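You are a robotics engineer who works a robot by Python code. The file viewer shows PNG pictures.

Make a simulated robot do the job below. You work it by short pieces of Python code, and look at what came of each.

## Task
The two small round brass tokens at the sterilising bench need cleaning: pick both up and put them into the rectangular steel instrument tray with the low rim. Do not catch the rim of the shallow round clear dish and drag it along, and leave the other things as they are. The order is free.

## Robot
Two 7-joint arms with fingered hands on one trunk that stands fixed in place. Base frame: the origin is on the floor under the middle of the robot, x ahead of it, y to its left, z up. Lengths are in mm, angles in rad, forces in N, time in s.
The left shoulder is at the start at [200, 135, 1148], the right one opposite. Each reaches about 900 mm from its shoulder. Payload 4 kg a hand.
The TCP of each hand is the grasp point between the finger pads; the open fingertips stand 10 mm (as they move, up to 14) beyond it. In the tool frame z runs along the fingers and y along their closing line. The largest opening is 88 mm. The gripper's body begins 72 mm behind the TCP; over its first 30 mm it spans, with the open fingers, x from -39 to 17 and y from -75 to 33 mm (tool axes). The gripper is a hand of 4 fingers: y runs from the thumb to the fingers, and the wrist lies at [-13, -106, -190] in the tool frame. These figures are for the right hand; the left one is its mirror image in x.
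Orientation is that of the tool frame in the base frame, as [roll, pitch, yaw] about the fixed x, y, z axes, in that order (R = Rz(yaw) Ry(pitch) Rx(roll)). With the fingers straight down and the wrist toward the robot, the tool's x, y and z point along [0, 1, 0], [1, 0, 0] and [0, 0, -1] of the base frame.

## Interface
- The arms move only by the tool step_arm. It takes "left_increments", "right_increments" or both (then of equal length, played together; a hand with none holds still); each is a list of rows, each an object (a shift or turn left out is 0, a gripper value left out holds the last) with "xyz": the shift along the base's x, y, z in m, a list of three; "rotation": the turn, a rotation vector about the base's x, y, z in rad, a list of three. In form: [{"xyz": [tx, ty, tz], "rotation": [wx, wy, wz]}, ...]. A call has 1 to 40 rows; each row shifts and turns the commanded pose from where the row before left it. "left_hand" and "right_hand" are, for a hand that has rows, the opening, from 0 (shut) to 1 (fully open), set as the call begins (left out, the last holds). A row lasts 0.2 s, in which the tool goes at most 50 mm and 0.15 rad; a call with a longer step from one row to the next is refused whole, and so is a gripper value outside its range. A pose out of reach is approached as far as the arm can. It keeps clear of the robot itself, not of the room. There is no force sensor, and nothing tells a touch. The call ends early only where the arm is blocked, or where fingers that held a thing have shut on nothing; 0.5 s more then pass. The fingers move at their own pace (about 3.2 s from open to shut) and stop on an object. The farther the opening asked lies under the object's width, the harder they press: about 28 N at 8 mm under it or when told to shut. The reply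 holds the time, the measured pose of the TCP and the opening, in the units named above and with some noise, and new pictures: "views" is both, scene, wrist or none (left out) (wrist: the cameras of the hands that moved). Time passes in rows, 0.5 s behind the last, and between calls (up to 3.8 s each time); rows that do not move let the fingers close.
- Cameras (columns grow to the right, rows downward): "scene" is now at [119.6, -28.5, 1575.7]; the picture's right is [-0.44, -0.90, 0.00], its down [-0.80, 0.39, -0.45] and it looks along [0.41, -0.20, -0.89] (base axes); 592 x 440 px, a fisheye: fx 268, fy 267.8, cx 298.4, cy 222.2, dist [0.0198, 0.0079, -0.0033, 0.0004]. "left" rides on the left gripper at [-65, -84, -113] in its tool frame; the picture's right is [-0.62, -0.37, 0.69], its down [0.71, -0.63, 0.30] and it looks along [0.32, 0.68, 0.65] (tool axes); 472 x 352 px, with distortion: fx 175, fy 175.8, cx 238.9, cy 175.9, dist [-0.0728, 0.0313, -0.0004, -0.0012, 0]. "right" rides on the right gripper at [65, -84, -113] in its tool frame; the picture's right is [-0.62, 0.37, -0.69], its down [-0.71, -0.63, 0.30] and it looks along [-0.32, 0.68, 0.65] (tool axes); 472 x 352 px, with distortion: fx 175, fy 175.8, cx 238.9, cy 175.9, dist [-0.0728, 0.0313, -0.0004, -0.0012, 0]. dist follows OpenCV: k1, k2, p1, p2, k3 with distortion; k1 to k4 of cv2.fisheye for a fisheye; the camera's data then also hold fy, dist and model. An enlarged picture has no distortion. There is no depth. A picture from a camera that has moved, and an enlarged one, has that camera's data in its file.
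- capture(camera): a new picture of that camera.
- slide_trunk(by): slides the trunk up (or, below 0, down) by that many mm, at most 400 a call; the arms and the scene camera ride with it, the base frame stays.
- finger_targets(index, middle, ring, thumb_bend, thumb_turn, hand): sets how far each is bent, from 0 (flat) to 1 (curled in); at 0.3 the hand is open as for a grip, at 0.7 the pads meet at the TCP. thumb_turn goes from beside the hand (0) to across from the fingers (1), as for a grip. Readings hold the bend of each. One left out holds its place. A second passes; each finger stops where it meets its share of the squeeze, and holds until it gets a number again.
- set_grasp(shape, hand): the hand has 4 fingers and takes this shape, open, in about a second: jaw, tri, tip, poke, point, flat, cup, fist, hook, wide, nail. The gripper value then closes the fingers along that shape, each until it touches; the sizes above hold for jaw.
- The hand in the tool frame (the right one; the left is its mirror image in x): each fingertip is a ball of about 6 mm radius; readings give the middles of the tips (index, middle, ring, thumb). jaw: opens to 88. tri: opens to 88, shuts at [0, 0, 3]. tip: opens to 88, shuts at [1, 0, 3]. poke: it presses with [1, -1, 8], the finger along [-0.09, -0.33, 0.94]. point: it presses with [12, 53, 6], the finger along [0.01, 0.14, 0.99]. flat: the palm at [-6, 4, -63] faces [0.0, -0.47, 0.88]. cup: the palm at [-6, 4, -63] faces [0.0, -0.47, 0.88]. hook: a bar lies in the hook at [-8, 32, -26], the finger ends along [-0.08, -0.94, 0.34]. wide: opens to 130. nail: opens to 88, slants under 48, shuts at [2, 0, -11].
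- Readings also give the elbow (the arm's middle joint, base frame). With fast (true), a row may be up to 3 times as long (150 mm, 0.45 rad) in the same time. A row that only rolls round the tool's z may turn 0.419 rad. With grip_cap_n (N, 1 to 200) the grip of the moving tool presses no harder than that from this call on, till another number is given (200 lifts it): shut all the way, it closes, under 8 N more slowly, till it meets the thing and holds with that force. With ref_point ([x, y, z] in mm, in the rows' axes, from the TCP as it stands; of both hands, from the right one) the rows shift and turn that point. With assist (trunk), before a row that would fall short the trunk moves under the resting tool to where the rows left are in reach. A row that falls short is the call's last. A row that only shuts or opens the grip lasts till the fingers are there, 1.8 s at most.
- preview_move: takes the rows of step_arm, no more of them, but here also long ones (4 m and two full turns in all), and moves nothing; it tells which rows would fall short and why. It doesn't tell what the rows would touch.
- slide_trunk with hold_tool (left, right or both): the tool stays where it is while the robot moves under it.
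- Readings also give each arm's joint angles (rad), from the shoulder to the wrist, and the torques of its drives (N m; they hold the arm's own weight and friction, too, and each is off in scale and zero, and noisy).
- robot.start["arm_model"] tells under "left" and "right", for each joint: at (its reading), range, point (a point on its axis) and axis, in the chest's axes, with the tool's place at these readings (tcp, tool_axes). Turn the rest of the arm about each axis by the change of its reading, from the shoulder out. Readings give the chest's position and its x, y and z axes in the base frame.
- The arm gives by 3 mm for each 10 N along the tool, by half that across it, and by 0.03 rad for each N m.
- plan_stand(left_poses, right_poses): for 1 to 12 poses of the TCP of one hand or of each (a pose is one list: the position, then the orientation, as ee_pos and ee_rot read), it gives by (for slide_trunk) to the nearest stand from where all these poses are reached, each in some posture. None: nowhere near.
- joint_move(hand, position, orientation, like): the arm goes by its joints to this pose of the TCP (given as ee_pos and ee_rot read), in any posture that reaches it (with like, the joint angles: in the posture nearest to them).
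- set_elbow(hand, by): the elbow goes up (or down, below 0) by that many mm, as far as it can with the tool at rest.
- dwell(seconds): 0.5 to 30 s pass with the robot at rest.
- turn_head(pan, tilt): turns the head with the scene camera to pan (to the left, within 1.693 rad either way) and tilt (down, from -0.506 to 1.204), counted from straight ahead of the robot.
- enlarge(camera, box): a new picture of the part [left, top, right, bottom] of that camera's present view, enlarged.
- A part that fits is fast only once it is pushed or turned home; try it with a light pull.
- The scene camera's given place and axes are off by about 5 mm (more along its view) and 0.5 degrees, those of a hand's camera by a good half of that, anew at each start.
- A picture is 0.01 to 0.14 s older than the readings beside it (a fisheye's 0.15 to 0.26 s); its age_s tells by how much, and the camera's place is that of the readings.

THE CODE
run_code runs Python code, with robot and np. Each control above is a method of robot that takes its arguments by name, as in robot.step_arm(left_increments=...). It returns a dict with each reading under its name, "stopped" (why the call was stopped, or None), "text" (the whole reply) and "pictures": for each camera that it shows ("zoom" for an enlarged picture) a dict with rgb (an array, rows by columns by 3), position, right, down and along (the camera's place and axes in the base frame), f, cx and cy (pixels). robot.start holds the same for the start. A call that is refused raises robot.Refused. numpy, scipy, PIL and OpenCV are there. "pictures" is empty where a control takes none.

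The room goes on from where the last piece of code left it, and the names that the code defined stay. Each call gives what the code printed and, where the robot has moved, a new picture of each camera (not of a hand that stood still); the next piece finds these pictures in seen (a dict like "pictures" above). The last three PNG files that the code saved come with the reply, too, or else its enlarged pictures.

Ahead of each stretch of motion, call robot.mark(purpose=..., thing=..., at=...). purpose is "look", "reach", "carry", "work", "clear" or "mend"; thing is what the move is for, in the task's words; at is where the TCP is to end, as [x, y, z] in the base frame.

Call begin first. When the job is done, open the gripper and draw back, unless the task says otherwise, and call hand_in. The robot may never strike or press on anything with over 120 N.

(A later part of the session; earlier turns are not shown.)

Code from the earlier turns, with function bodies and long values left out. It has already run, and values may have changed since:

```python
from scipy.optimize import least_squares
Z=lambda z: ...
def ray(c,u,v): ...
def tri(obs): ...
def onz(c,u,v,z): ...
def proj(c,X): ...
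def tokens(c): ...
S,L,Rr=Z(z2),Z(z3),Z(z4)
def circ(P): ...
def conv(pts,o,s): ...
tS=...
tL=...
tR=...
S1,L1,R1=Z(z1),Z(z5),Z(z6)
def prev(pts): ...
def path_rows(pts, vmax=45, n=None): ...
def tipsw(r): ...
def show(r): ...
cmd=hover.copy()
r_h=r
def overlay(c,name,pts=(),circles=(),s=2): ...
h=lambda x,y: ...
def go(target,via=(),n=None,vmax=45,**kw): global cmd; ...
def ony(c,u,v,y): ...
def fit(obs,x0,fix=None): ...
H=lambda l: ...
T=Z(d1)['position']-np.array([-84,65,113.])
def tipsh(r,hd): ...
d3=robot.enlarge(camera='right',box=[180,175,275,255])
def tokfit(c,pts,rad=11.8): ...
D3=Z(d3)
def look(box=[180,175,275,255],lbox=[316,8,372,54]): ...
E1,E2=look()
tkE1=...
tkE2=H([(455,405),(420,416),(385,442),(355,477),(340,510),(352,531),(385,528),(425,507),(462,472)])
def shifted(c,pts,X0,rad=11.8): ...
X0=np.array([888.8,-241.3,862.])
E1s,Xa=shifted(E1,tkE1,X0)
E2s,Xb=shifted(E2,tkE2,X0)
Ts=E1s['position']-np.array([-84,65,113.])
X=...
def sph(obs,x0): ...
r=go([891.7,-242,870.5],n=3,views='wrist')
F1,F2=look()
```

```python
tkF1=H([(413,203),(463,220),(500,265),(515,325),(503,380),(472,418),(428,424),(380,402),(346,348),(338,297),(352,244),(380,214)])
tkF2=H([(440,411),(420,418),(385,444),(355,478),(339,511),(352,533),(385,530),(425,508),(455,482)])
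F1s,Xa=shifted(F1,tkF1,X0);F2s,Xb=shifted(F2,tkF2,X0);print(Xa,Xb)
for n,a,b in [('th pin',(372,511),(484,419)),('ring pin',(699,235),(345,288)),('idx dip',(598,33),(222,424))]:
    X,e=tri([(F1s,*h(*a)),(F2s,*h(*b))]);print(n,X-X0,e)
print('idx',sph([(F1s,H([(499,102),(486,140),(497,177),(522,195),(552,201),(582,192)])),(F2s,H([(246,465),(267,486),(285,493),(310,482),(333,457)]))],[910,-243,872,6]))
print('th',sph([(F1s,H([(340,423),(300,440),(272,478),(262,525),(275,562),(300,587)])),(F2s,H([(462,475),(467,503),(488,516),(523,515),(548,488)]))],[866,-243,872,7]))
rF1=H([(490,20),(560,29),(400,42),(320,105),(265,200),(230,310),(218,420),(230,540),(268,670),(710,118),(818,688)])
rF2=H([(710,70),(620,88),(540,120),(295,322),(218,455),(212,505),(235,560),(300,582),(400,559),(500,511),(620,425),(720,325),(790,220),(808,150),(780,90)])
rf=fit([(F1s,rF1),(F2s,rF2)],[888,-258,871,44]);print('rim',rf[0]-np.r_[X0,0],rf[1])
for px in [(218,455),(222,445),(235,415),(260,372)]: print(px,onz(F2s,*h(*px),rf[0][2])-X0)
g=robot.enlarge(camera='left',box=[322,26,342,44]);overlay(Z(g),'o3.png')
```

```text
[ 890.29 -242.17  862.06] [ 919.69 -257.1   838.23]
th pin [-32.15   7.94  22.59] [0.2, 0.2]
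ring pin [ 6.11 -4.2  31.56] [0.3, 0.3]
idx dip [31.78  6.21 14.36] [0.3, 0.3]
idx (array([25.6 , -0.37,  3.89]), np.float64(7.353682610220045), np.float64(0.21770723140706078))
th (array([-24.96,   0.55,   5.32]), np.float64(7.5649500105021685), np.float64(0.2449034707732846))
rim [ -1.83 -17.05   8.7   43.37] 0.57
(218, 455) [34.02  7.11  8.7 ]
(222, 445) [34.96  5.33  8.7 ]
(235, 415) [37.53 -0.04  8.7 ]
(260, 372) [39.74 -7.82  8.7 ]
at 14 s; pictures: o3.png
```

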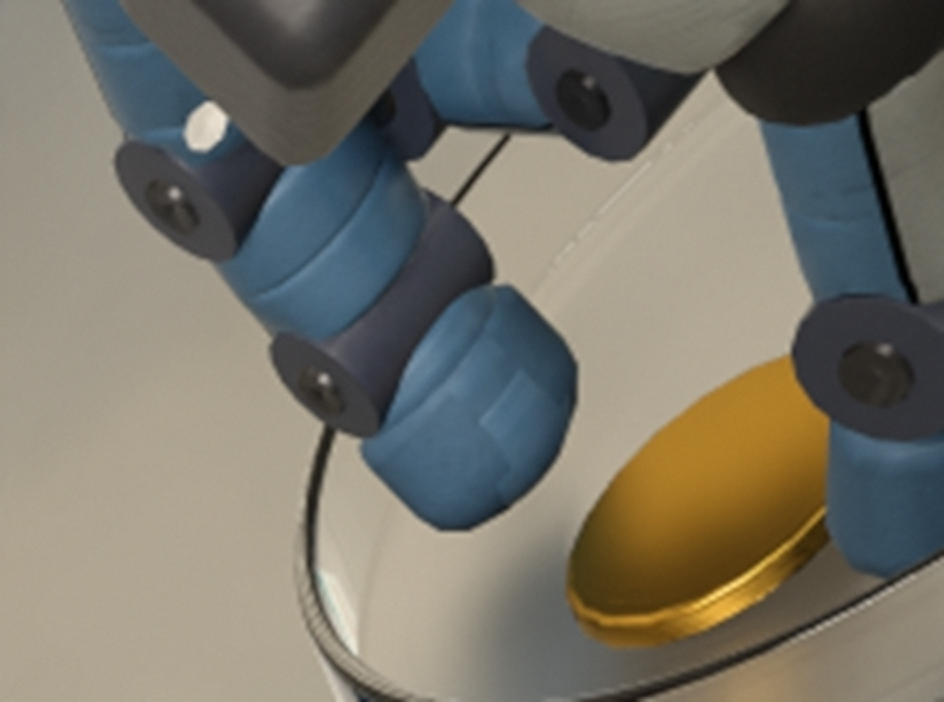

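```python
r=robot.step_arm(right_increments=[{'xyz':[0,0,0.0045],'rotation':[0,-0.025,0]}]);cmd=cmd+[0,0,4.5];show(r)
r=robot.step_arm(right_increments=[{'xyz':[-0.0004,-0.0002,0]},{'xyz':[-0.0003,0,-0.0003]},{'xyz':[0,0,-0.0012]},{'xyz':[0,0,-0.0015]},{'xyz':[0,0,-0.001]}],right_hand=27/88,views='wrist');cmd=cmd+[-0.7,-0.2,-4];show(r);r_c=r
print(cmd)
G1,G2=look()
```

```text
stopped None
clock 14.2
right_ee_pos [890.4, -242.7, 877.1]
right_ee_rot [3.12, -0.002, 1.571]
right_width 33.0
right_bend [0.54, 0.93, 0.95, 0.55, 1.0]
right_fingertips [[0.1, 21.4, 3.9], [-8.0, -2.7, -39.9], [-21.7, -6.2, -46.5], [0.0, -23.9, 3.2]]
right_joint angles [0.035, 1.152, -0.309, 1.241, 1.374, 0.33, -1.309]
right_joint torques [-0.38, -21.59, -1.85, -5.47, 0.08, -0.03, 0.03]
right_elbow [543.0, -158.3, 1260.2]
chest position [201.5, 0.4, 1147.1]
tips base [[ 911.88 -242.59  873.66]
 [ 886.84 -250.78  916.92]
 [ 883.2  -264.49  923.41]
 [ 866.57 -242.7   873.38]]
stopped None
clock 15.5
right_ee_pos [890.7, -242.4, 873.5]
right_ee_rot [3.12, -0.002, 1.571]
right_width 28.8
right_bend [0.57, 0.93, 0.95, 0.56, 1.0]
right_fingertips [[0.4, 19.4, 2.9], [-7.6, -3.3, -39.4], [-20.9, -5.3, -45.9], [1.5, -20.5, 2.7]]
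right_joint angles [0.038, 1.161, -0.307, 1.234, 1.372, 0.328, -1.309]
right_joint torques [0.73, -18.87, -1.58, -4.69, 0.0, -0.11, -0.14]
right_elbow [544.8, -156.9, 1260.1]
chest position [201.3, 0.4, 1147.3]
tips base [[ 910.16 -241.99  871.02]
 [ 886.55 -250.08  912.8 ]
 [ 884.41 -263.39  919.23]
 [ 870.26 -240.9   870.36]]
[ 891.  -242.2  871. ]
T [ 888.5 -243.   873.3]
at 16 s; pictures: scene, right, o1.png, o2.png
```

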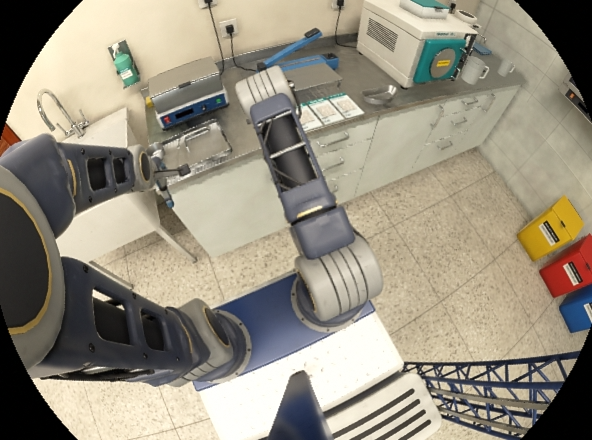

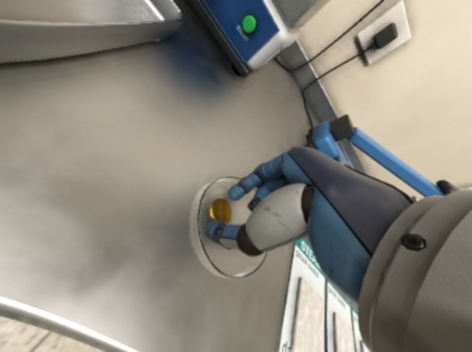

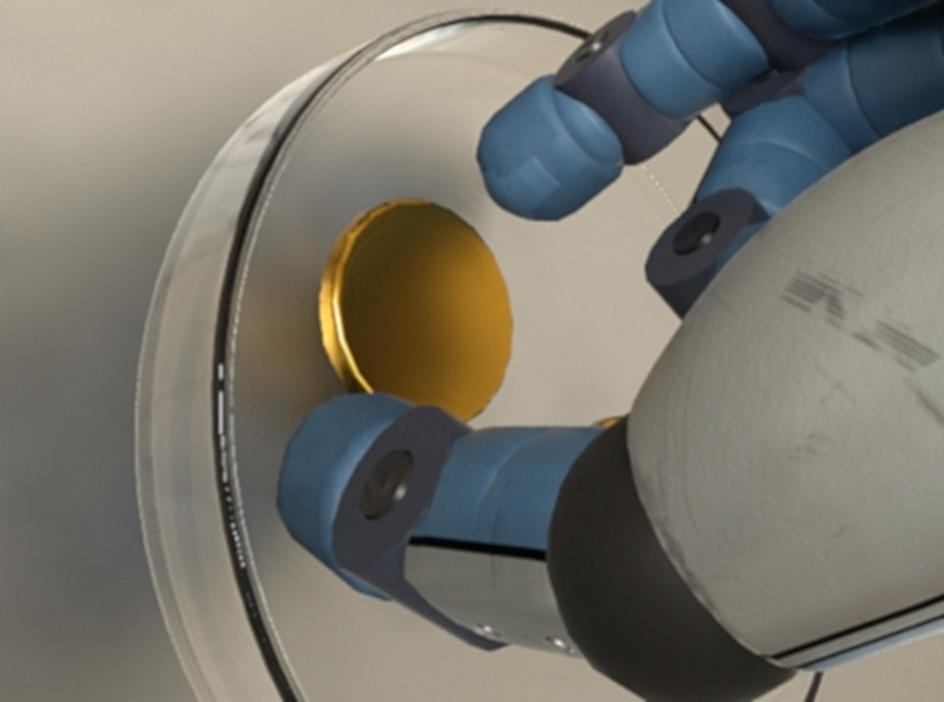

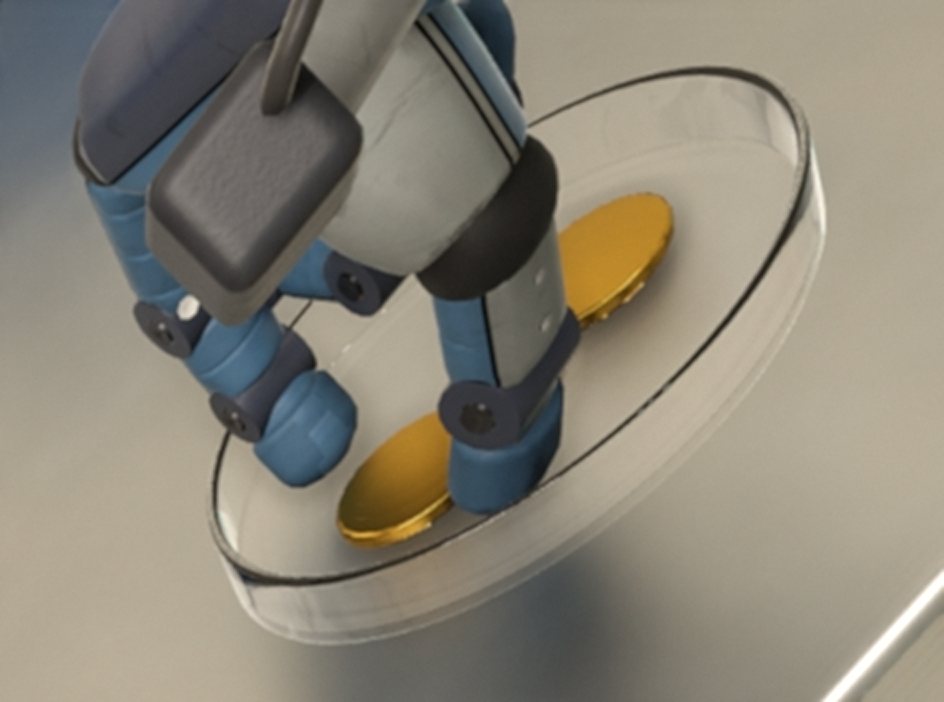

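```python
r=robot.step_arm(right_increments=[{'xyz':[0,0,0]}],right_hand=0,grip_cap_n=5,views='wrist');show(r);r_d=r
H1,H2=look()
```

```text
stopped None
clock 17.2
right_ee_pos [890.9, -242.8, 874.0]
right_ee_rot [3.114, 0.0, 1.572]
right_width 14.5
right_bend [0.67, 0.98, 0.99, 0.62, 1.0]
right_fingertips [[1.1, 10.6, 3.7], [-7.0, -2.7, -45.8], [-20.8, -5.7, -51.1], [-0.7, -12.5, 0.5]]
right_joint angles [0.044, 1.157, -0.297, 1.237, 1.384, 0.319, -1.332]
right_joint torques [0.09, -17.8, -1.19, -3.39, -0.11, 0.06, -0.02]
right_elbow [541.5, -159.2, 1260.0]
chest position [201.3, 0.4, 1147.3]
tips base [[ 901.6  -241.69  870.59]
 [ 886.95 -249.8   919.71]
 [ 883.82 -263.61  924.92]
 [ 878.42 -243.52  873.16]]
T [ 886.2 -243.1  872.6]
at 17 s; pictures: scene, right, o1.png, o2.png
```

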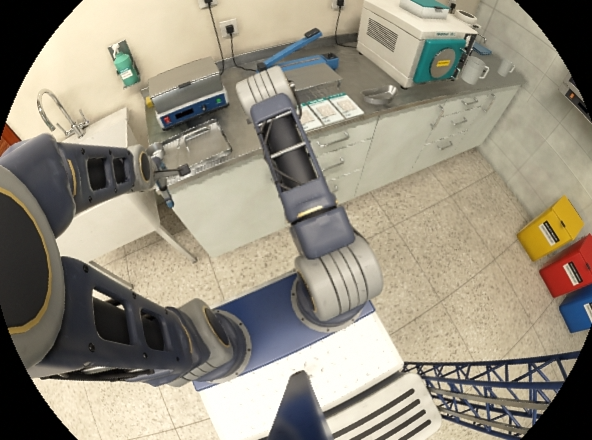

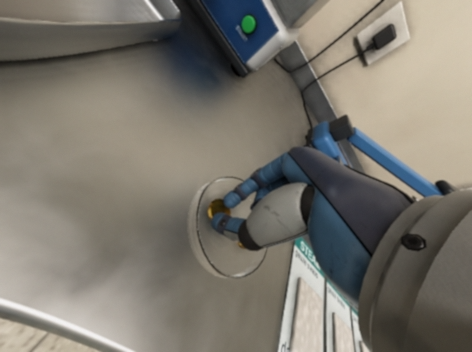

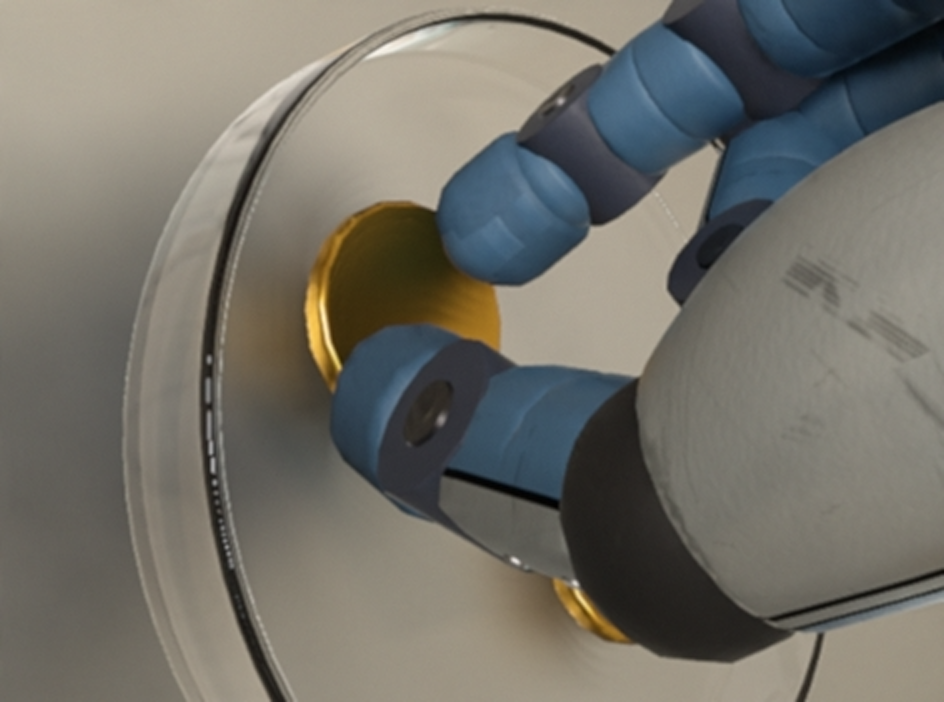

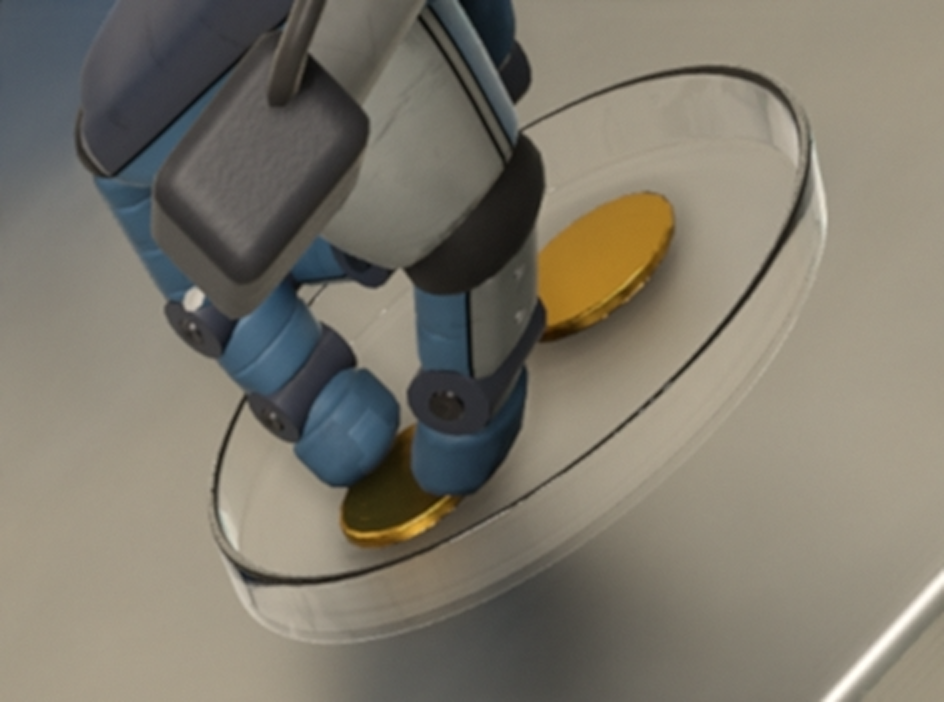

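```python
_=look(box=[200,188,256,230],lbox=[328,31,352,49])
```

```text
T [ 886.2 -243.1  872.6]
at 17 s; pictures: o1.png, o2.png
```

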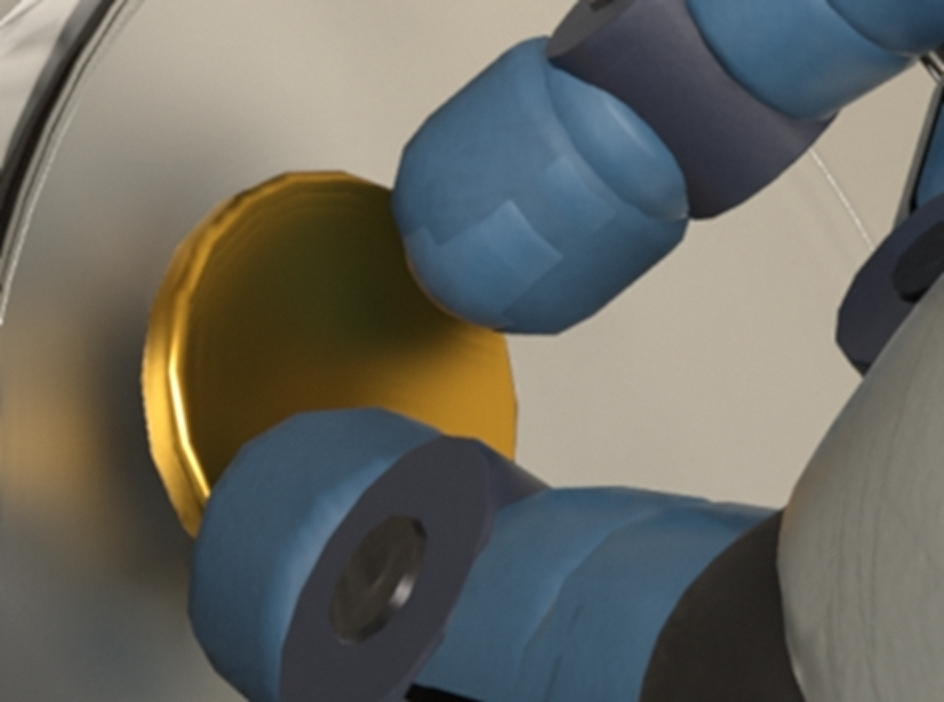

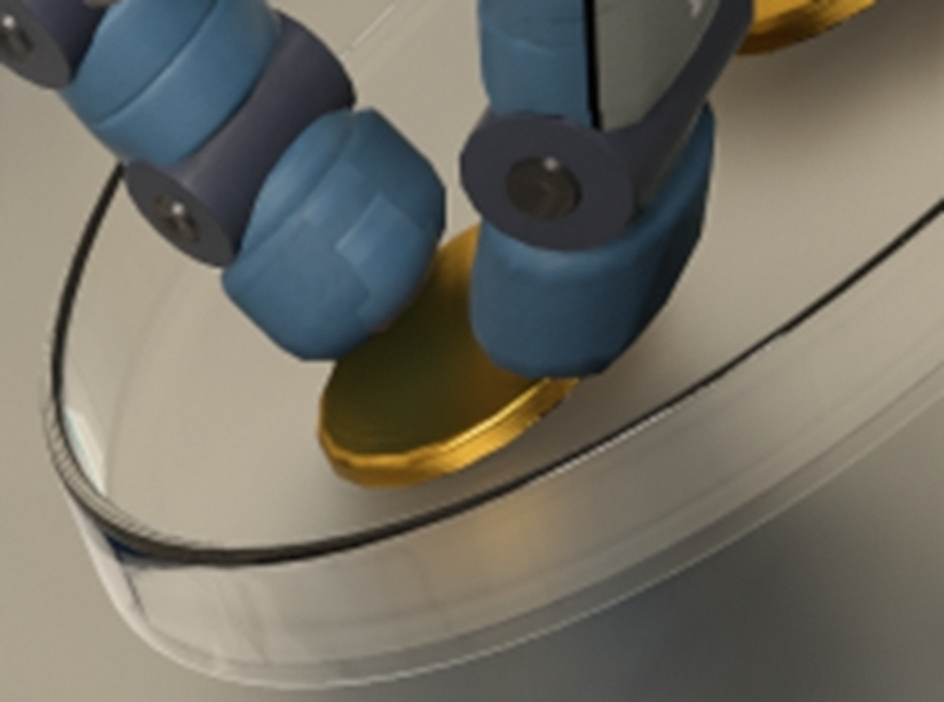

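```python
robot.mark(purpose='carry',thing='first brass token',at=[880,15,875])
r=robot.step_arm(right_increments=[{'xyz':[0,0,0.004]},{'xyz':[0,0,0.008]}],views='wrist');cmd=cmd+[0,0,12];show(r);r_e=r
I1,I2=look()
```

```text
stopped None
clock 18.1
right_ee_pos [890.0, -242.5, 884.5]
right_ee_rot [3.119, -0.004, 1.568]
right_width 16.0
right_bend [0.69, 0.98, 1.0, 0.63, 1.0]
right_fingertips [[0.6, 9.5, 1.3], [-7.0, -2.7, -45.8], [-20.6, -5.2, -53.1], [0.9, -12.9, 2.0]]
right_joint angles [0.035, 1.136, -0.311, 1.251, 1.361, 0.332, -1.302]
right_joint torques [-0.24, -21.1, -1.84, -5.98, 0.11, -0.04, -0.01]
right_elbow [538.8, -158.6, 1268.5]
chest position [201.4, 0.4, 1147.2]
tips base [[ 899.53 -241.92  883.42]
 [ 886.25 -249.67  930.2 ]
 [ 883.54 -263.29  937.39]
 [ 877.15 -241.55  882.21]]
T [ 887.8 -243.6  881.4]
at 18 s; pictures: scene, right, o1.png, o2.png
```

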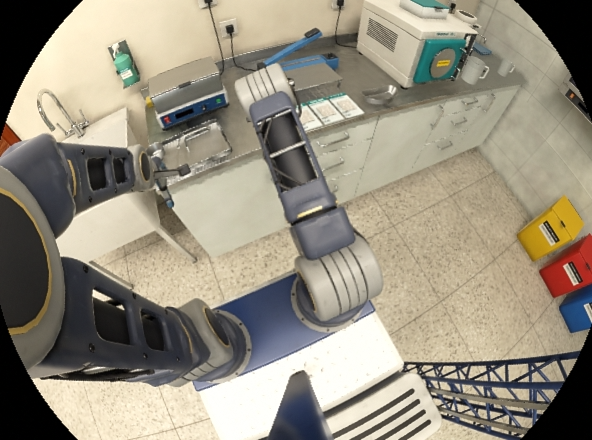

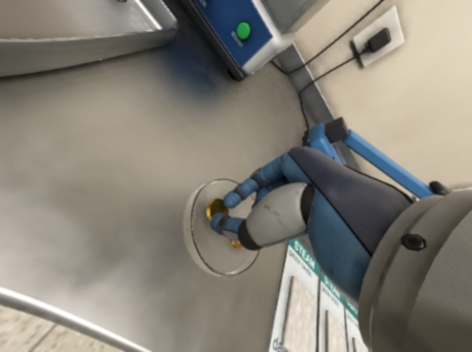

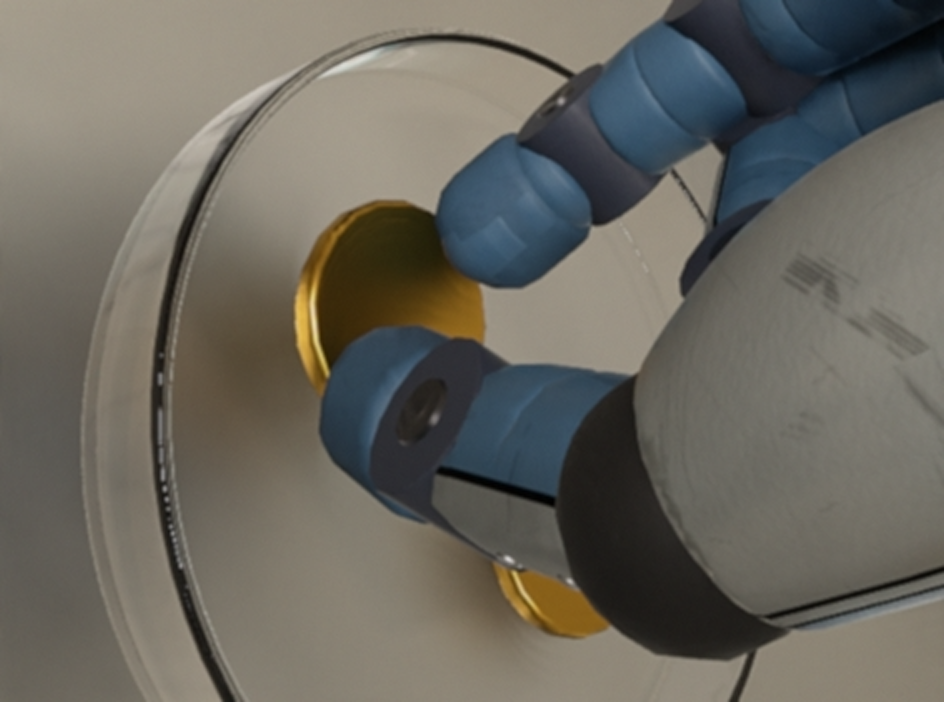

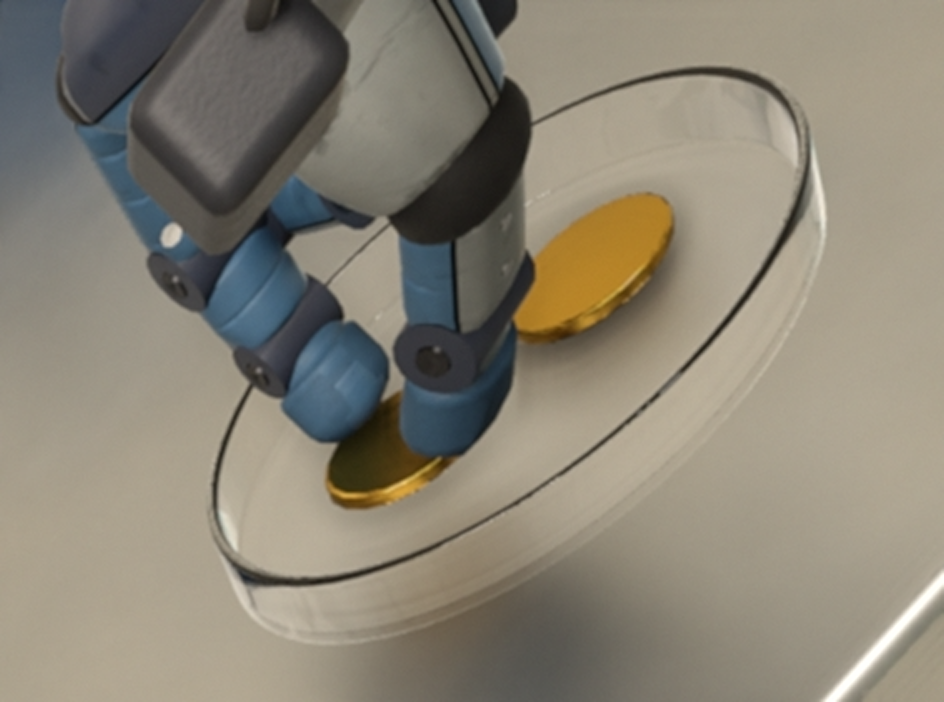

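```python
t1=robot.enlarge(camera='scene',box=[150,105,245,185])
t2=robot.enlarge(camera='scene',box=[290,0,530,160])
t3=robot.enlarge(camera='right',box=[0,0,190,120])
print('front right corner',tri([(R1,266,253),(r_h['pictures']['right'],0,123)]))
print('back right corner',tri([(R1,363,208),(r_h['pictures']['right'],165,62)]))
for P in ([880,15,859],[880,-30,859]): print(proj(Z(t1),np.array(P,float)+[-9,-6,0]),proj(L1,np.array(P,float)))
overlay(L1,'o1.png',circles=[(883,15,856,12),(883,-28,856,12)]);overlay(Z(t1),'o2.png',circles=[(871,9,859,12),(871,-34,859,12)]);overlay(Z(t2),'o3.png')
```

```text
front right corner (array([846.89, -76.99, 855.13]), [0.1, 0.1])
back right corner (array([1006.59,  -80.49,  883.41]), [0.7, 0.7])
[[352.11 358.96]] [[250.43 154.  ]]
[[412.6  338.23]] [[276.63 122.92]]
at 18 s; pictures: o1.png, o2.png, o3.png
```

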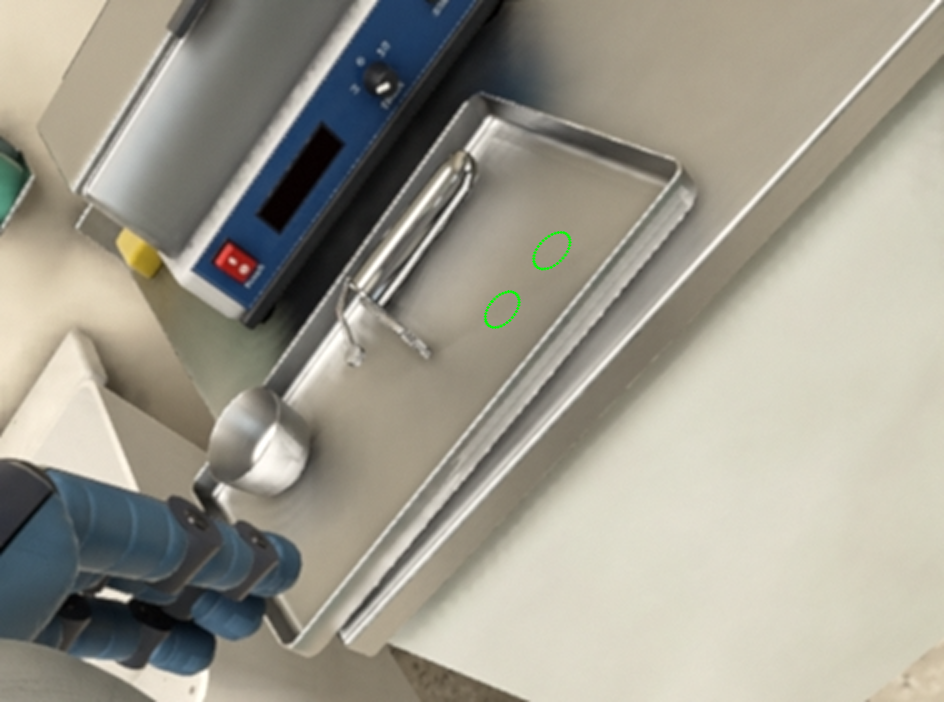

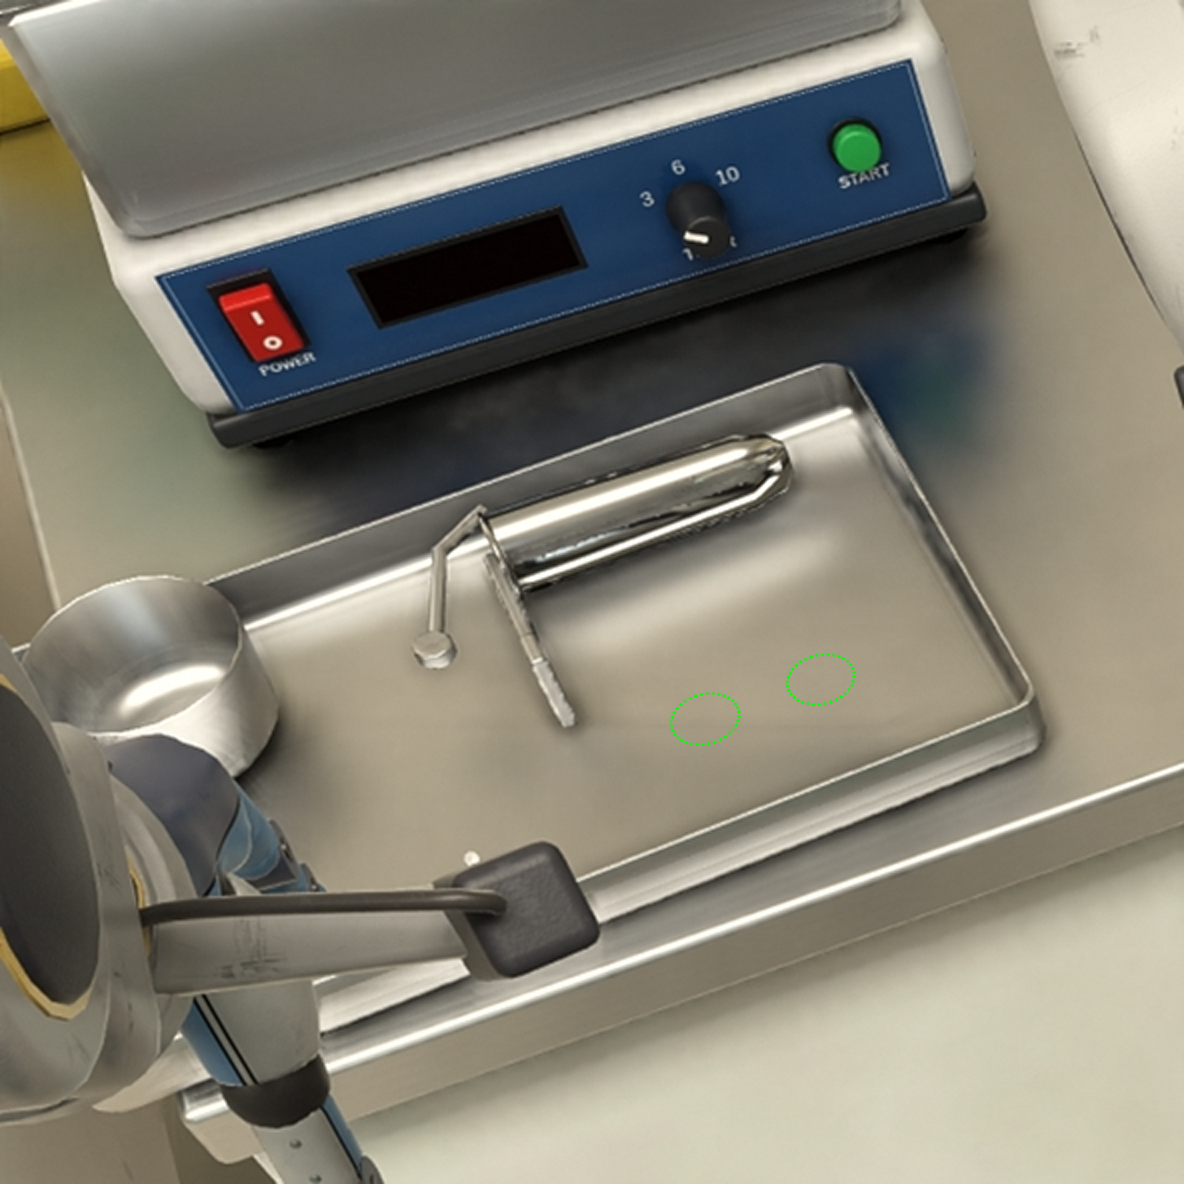

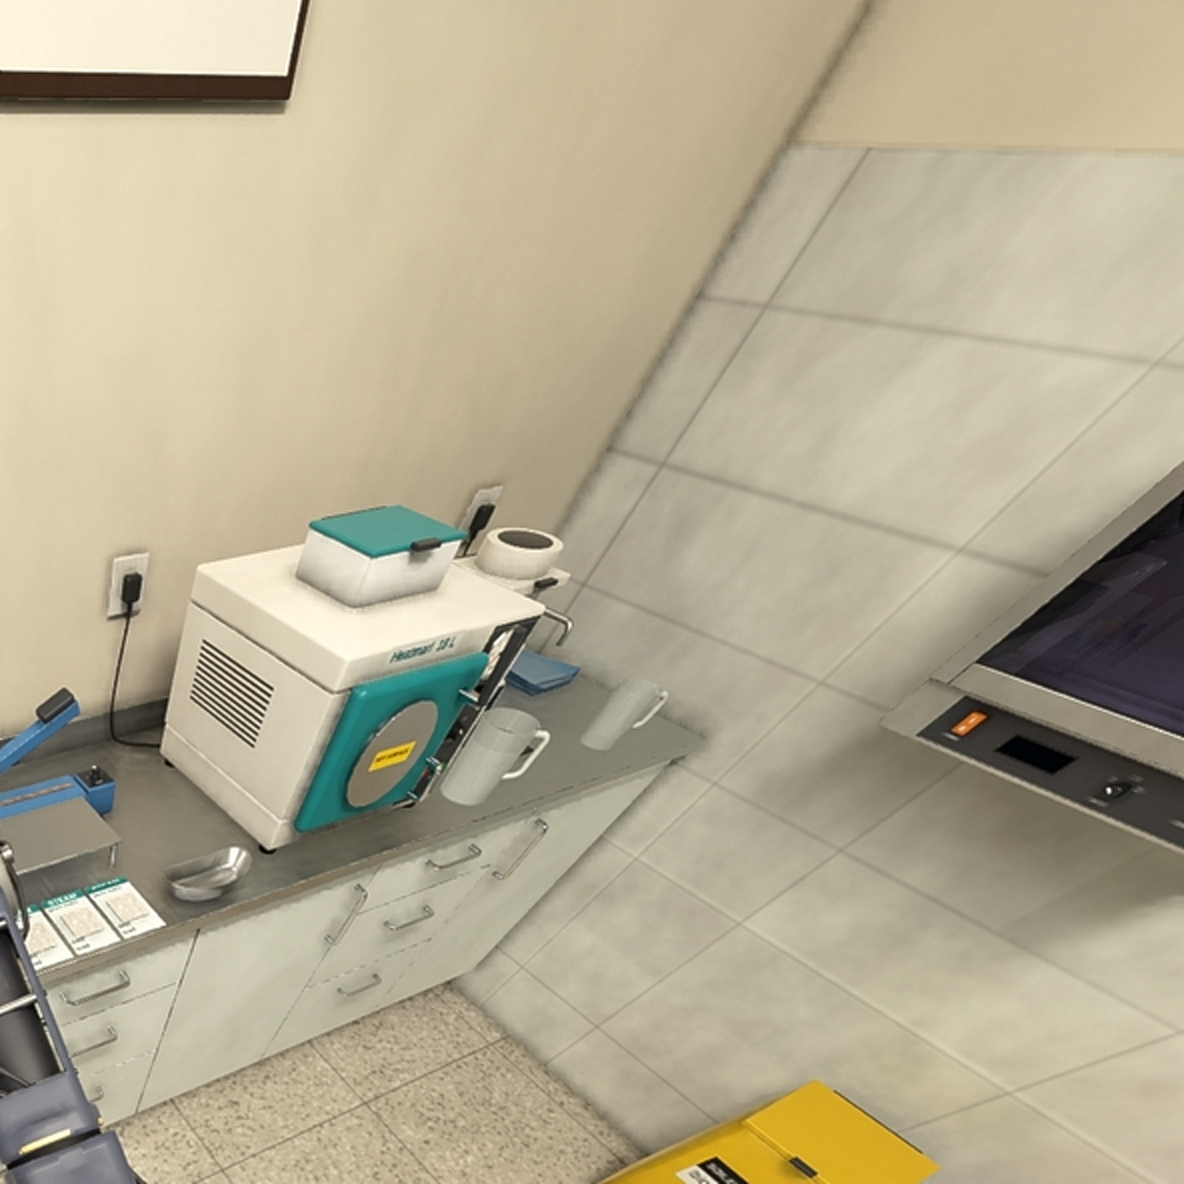

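```python
tgt=np.array([890,12,874.]);via=[[891,-242,955],[890,-150,935],[890,12,975],[890,12,930]]
rows=path_rows([cmd,*via,tgt],vmax=35)
P=cmd+np.cumsum([x['xyz'] for x in rows],0)*1000;print(P)
print(robot.preview_move(right_increments=rows)['text'])
assert all(p[2]>915 for p in P if -120<p[1]<-40)
robot.mark(purpose='carry',thing='first brass token',at=tgt.tolist())
r=go(tgt,via,vmax=35,views='wrist');r_f=r
J1,J2=look(lbox=[245,80,320,136])
```

```text
[[ 891.   -242.06  887.18]
 [ 890.98 -239.93  898.74]
 [ 890.9  -230.58  914.16]
 [ 890.75 -211.11  927.02]
 [ 890.6  -184.99  935.66]
 [ 890.45 -155.07  941.37]
 [ 890.31 -123.05  944.89]
 [ 890.2   -90.28  946.3 ]
 [ 890.11  -58.09  945.05]
 [ 890.05  -28.14  939.7 ]
 [ 890.01   -3.75  927.35]
 [ 890.      8.78  907.89]
 [ 890.     11.69  889.96]
 [ 890.     11.99  878.19]
 [ 890.     12.    874.  ]]
every row is in reach
right fingertips at the last pose, as now bent (base frame): [[898.0, 13.0, 872.0], [885.0, 5.0, 920.0], [883.0, -9.0, 927.0], [876.0, 13.0, 872.0]]
stopped None
clock 22.6
right_ee_pos [889.8, 13.1, 875.1]
right_ee_rot [3.117, -0.004, 1.568]
right_width 15.3
right_bend [0.68, 0.97, 0.99, 0.63, 1.0]
right_fingertips [[0.6, 9.5, 1.3], [-6.8, -3.2, -45.6], [-21.2, -5.2, -51.1], [-0.8, -12.5, 2.2]]
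right_joint angles [-0.419, 1.169, -0.353, 1.223, 0.623, 0.154, -0.202]
right_joint torques [0.31, -18.43, -2.01, -4.71, -0.04, -0.16, -0.02]
right_elbow [521.4, -5.8, 1257.2]
chest position [201.2, 0.7, 1147.4]
tips base [[899.33  13.68 874.04]
 [885.46   6.13 920.58]
 [883.29  -8.29 925.97]
 [877.36  12.34 872.59]]
T [886.   13.5 874.1]
at 23 s; pictures: scene, right, o1.png, o2.png
```

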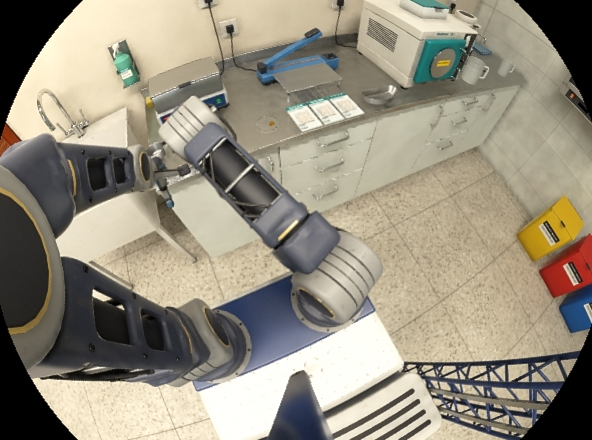

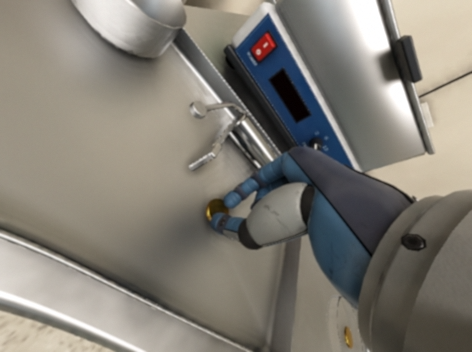

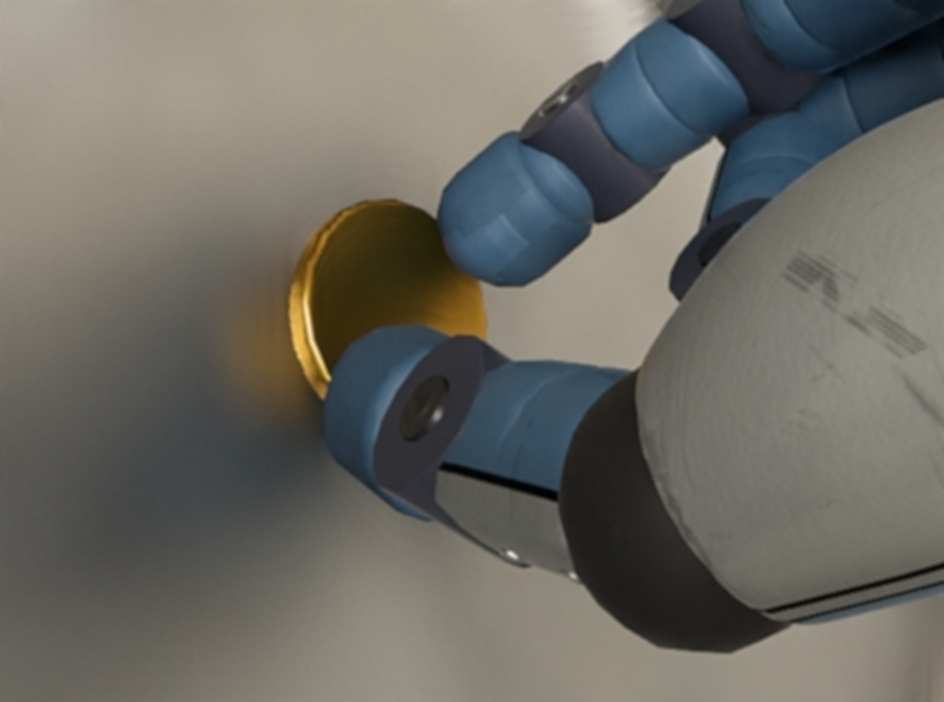

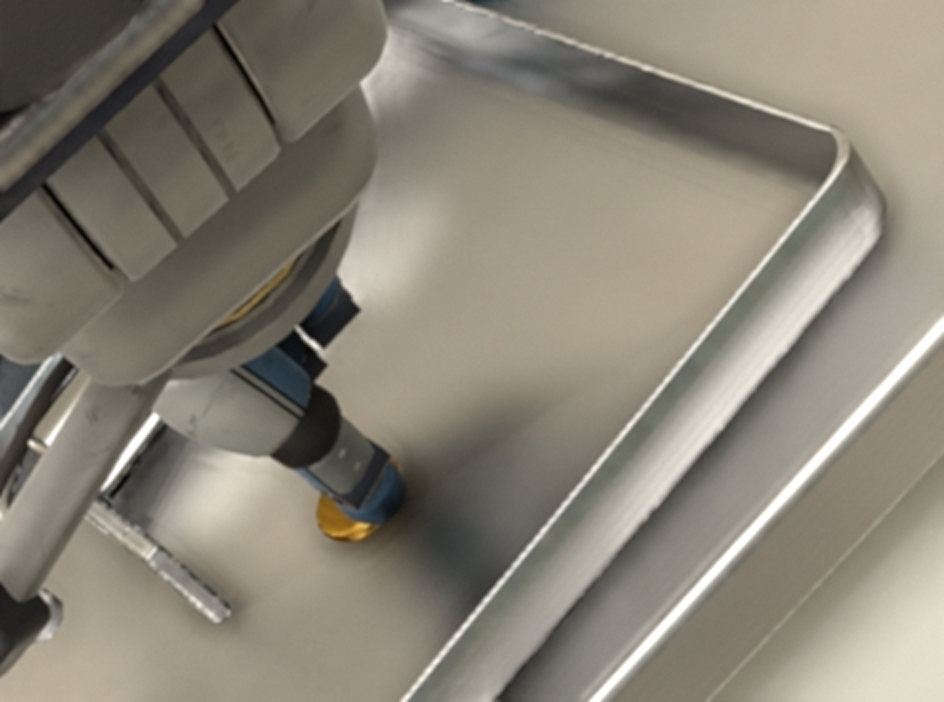

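```python
k1=robot.enlarge(camera='scene',box=[240,105,293,145]);K1=Z(k1)
print([np.round(np.r_[e[0],e[1],e[2]],1) for e,k in tokens(K1)])
e=tokens(K1)[0][0][0];print(onz(K1,*e,860),onz(S,347.8,293.9,860))
overlay(K1,'o1.png',s=1)
# token 2 relative to token 1, from the first pictures
for c,t in ((S,tS),(L,tL),(Rr,tR)):
    q=[circ(np.array([onz(c,u,v,863) for u,v in r_])) for r_ in t];print(q[1]-q[0])
```

```text
[array([349.1, 292.9,  39.1,  49.8,  87. ])]
[ 878.37 -282.35  860.  ] [ 878.11 -282.17  860.  ]
[ -0.39 -35.83   0.03  -0.01]
[ -0.04 -36.24  -0.19  -0.09]
[ -0.24 -36.29   0.06  -0.03]
at 23 s; pictures: o1.png
```

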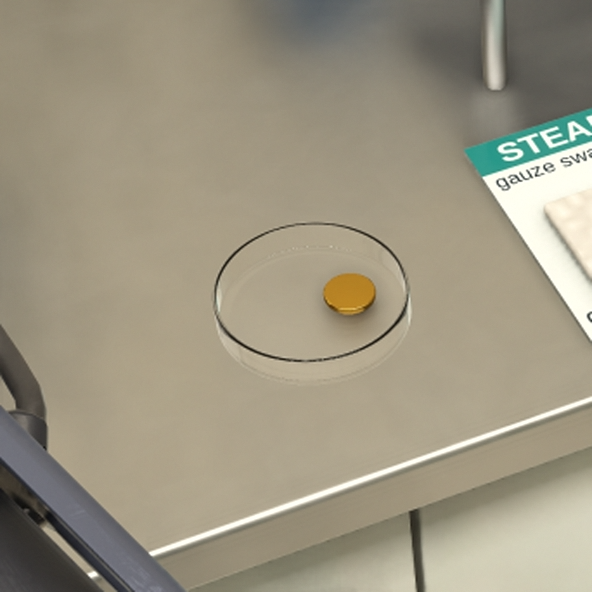

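```python
robot.mark(purpose='clear',thing='first brass token',at=[890,12,875.5])
r=robot.step_arm(right_increments=[{'xyz':[0,0,0]},{'xyz':[0,0,0.0005]},{'xyz':[0,0,0.001]}],right_hand=27/88);cmd=cmd+[0,0,1.5];show(r)
assert r['right_width']>23
robot.mark(purpose='reach',thing='second brass token',at=[890.8,-278,871])
tgt=np.array([890.8,-278,882.]);via=[[890,12,960],[890,-80,945],[890.8,-278,965],[890.8,-278,925]]
rows=path_rows([cmd,*via,tgt],vmax=42)
P=cmd+np.cumsum([x['xyz'] for x in rows],0)*1000;print(P)
assert all(p[2]>915 for p in P if -120<p[1]<-40)
r=go(tgt,via,vmax=42,views='both');r_g=r
M1,M2=look()
k2=robot.enlarge(camera='scene',box=[165,100,290,180]);overlay(Z(k2),'o3.png',s=1)
```

```text
stopped None
clock 24.0
right_ee_pos [889.5, 13.0, 875.5]
right_ee_rot [3.119, -0.004, 1.568]
right_width 28.5
right_bend [0.57, 0.93, 0.95, 0.57, 1.0]
right_fingertips [[0.0, 20.2, 2.9], [-7.4, -3.6, -39.6], [-21.3, -7.1, -46.7], [0.1, -22.2, 2.9]]
right_joint angles [-0.421, 1.169, -0.354, 1.225, 0.623, 0.155, -0.202]
right_joint torques [-0.31, -19.53, -1.64, -4.24, -0.03, 0.04, -0.04]
right_elbow [520.4, -7.3, 1257.8]
chest position [201.4, 0.7, 1147.2]
tips base [[909.76  12.95 873.06]
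 [884.99   5.45 914.98]
 [881.29  -8.46 921.94]
 [867.37  13.18 872.1 ]]
[[ 890.     11.8   881.56]
 [ 890.      8.5   898.05]
 [ 890.02   -6.24  918.75]
 [ 890.07  -35.04  933.63]
 [ 890.15  -71.58  941.94]
 [ 890.25 -111.84  945.91]
 [ 890.37 -153.27  946.58]
 [ 890.5  -193.65  944.03]
 [ 890.63 -230.56  937.5 ]
 [ 890.73 -260.41  924.8 ]
 [ 890.79 -275.69  904.73]
 [ 890.8  -277.96  888.06]
 [ 890.8  -278.    882.  ]]
stopped None
clock 27.0
right_ee_pos [889.8, -281.4, 883.6]
right_ee_rot [3.119, -0.004, 1.568]
right_width 27.8
right_bend [0.57, 0.93, 0.95, 0.57, 1.0]
right_fingertips [[0.0, 20.2, 2.9], [-7.4, -3.6, -39.6], [-21.3, -7.1, -46.7], [-0.1, -19.4, 3.6]]
right_joint angles [0.349, 1.143, 0.155, 1.192, 0.354, 0.183, -0.658]
right_joint torques [0.33, -21.15, 1.29, -6.12, 0.05, -0.44, -0.07]
right_elbow [520.3, -249.4, 1264.5]
chest position [202.2, -0.7, 1147.5]
tips base [[ 910.06 -281.45  881.16]
 [ 885.29 -288.95  923.08]
 [ 881.59 -302.86  930.04]
 [ 870.49 -281.43  879.56]]
T [ 887.6 -279.1  882.3]
at 27 s; pictures: scene, right, o1.png, o2.png, o3.png
```

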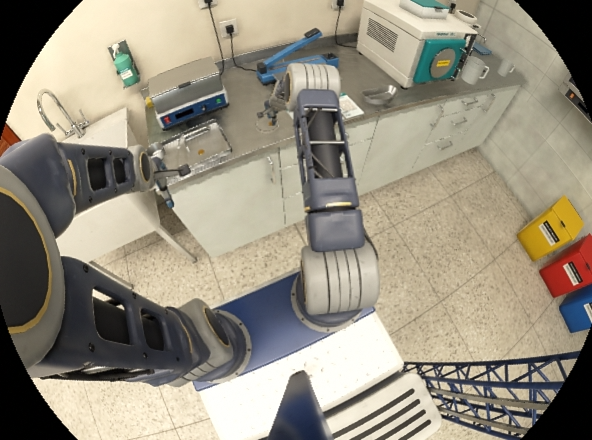

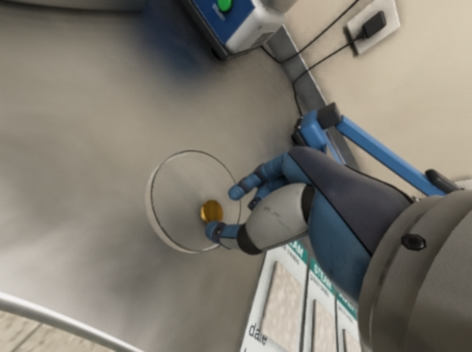

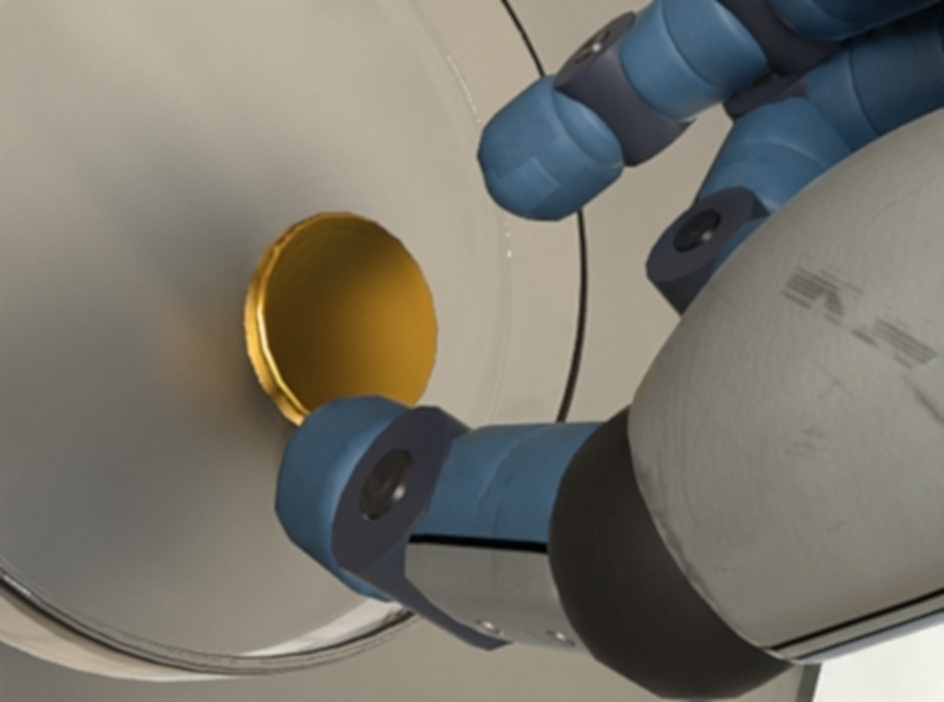

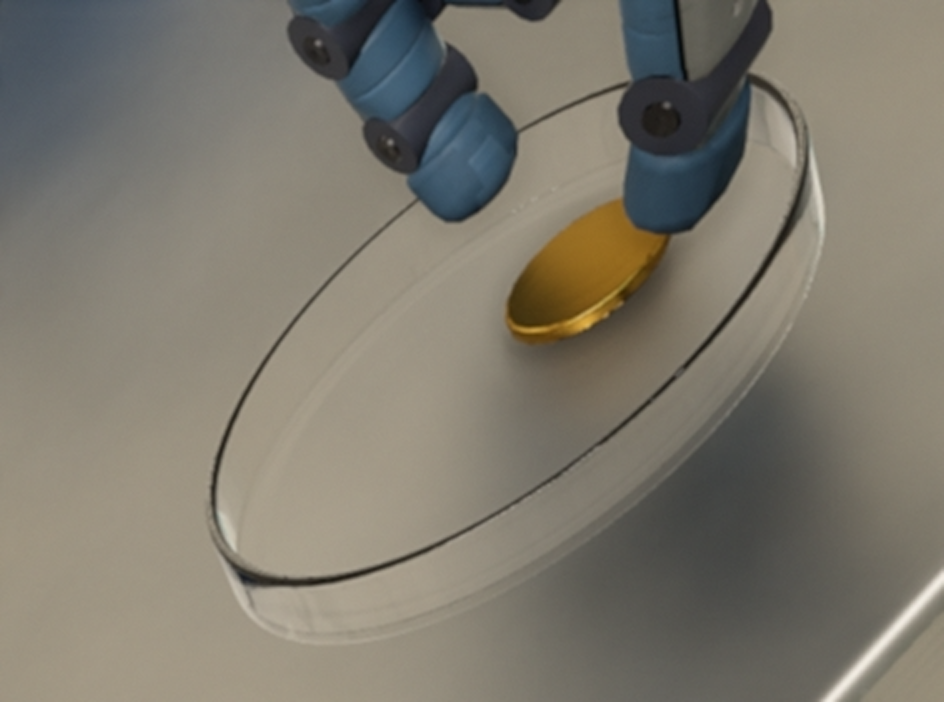

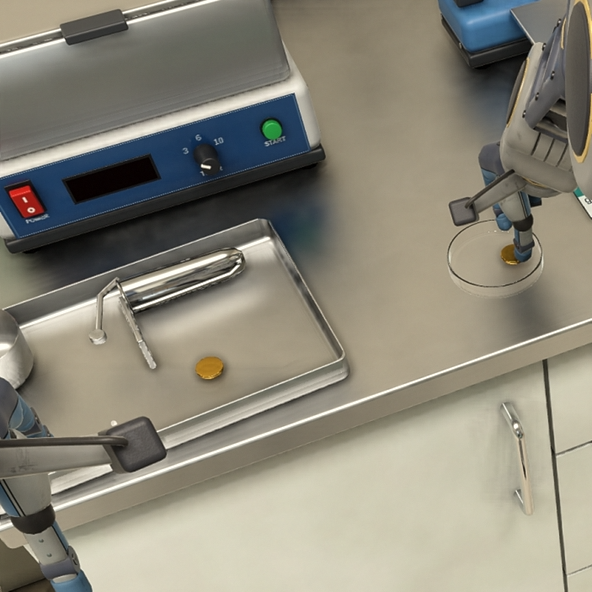

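```python
tkG1=H([(411,199),(461,216),(498,261),(513,321),(501,376),(476,410),(362,378),(344,344),(336,293),(350,240),(378,210)])
tkG2=H([(435,413),(420,418),(385,444),(355,478),(339,511),(352,533),(385,530),(425,508),(445,490)])
G1s,Xg=shifted(G1,tkG1,X0);G2s,_=shifted(G2,tkG2,X0)
X2=X0+[-0.2,-36.2,0]
tkM1=H([(336,212),(386,229),(423,272),(438,330),(428,382),(415,402),(296,400),(272,355),(263,305),(276,253),(303,223)])
tkM2=H([(620,199),(590,210),(550,240),(520,274),(506,305),(518,326),(552,324),(597,300),(640,265),(662,237)])
M1s,Xm=shifted(M1,tkM1,X2);M2s,_=shifted(M2,tkM2,X2)
print('rel cam',Xg-G1['position'],Xm-M1['position'],(Xm-M1['position'])-(Xg-G1['position']))
for n,a,b,a2_,b2_ in [('th pin',(386,485),(477,418),(384,485),(661,119)),('idx dip',(593,46),(234,420),(593,46),(389,149))]:
    Xa,ea=tri([(G1s,*h(*a)),(G2s,*h(*b))]);Xb,eb=tri([(M1s,*h(*a2_)),(M2s,*h(*b2_))])
    print(n,Xa-X0,Xb-X2,'move',(Xa-X0)-(Xb-X2),ea,eb)
```

```text
rel cam [  85.28  -64.19 -122.16] [-0.36 11.79  0.  ] [-85.64  75.98 122.16]
th pin [-30.42   7.57  22.28] [ 105.21  105.51 -124.16] move [-135.64  -97.94  146.44] [0.2, 0.2] [112.3, 112.3]
idx dip [30.65  4.85 13.73] [ 841.16 -307.02 -705.52] move [-810.51  311.87  719.25] [0.4, 0.4] [63.7, 63.7]
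at 27 s; pictures: none, as the robot has not moved
```

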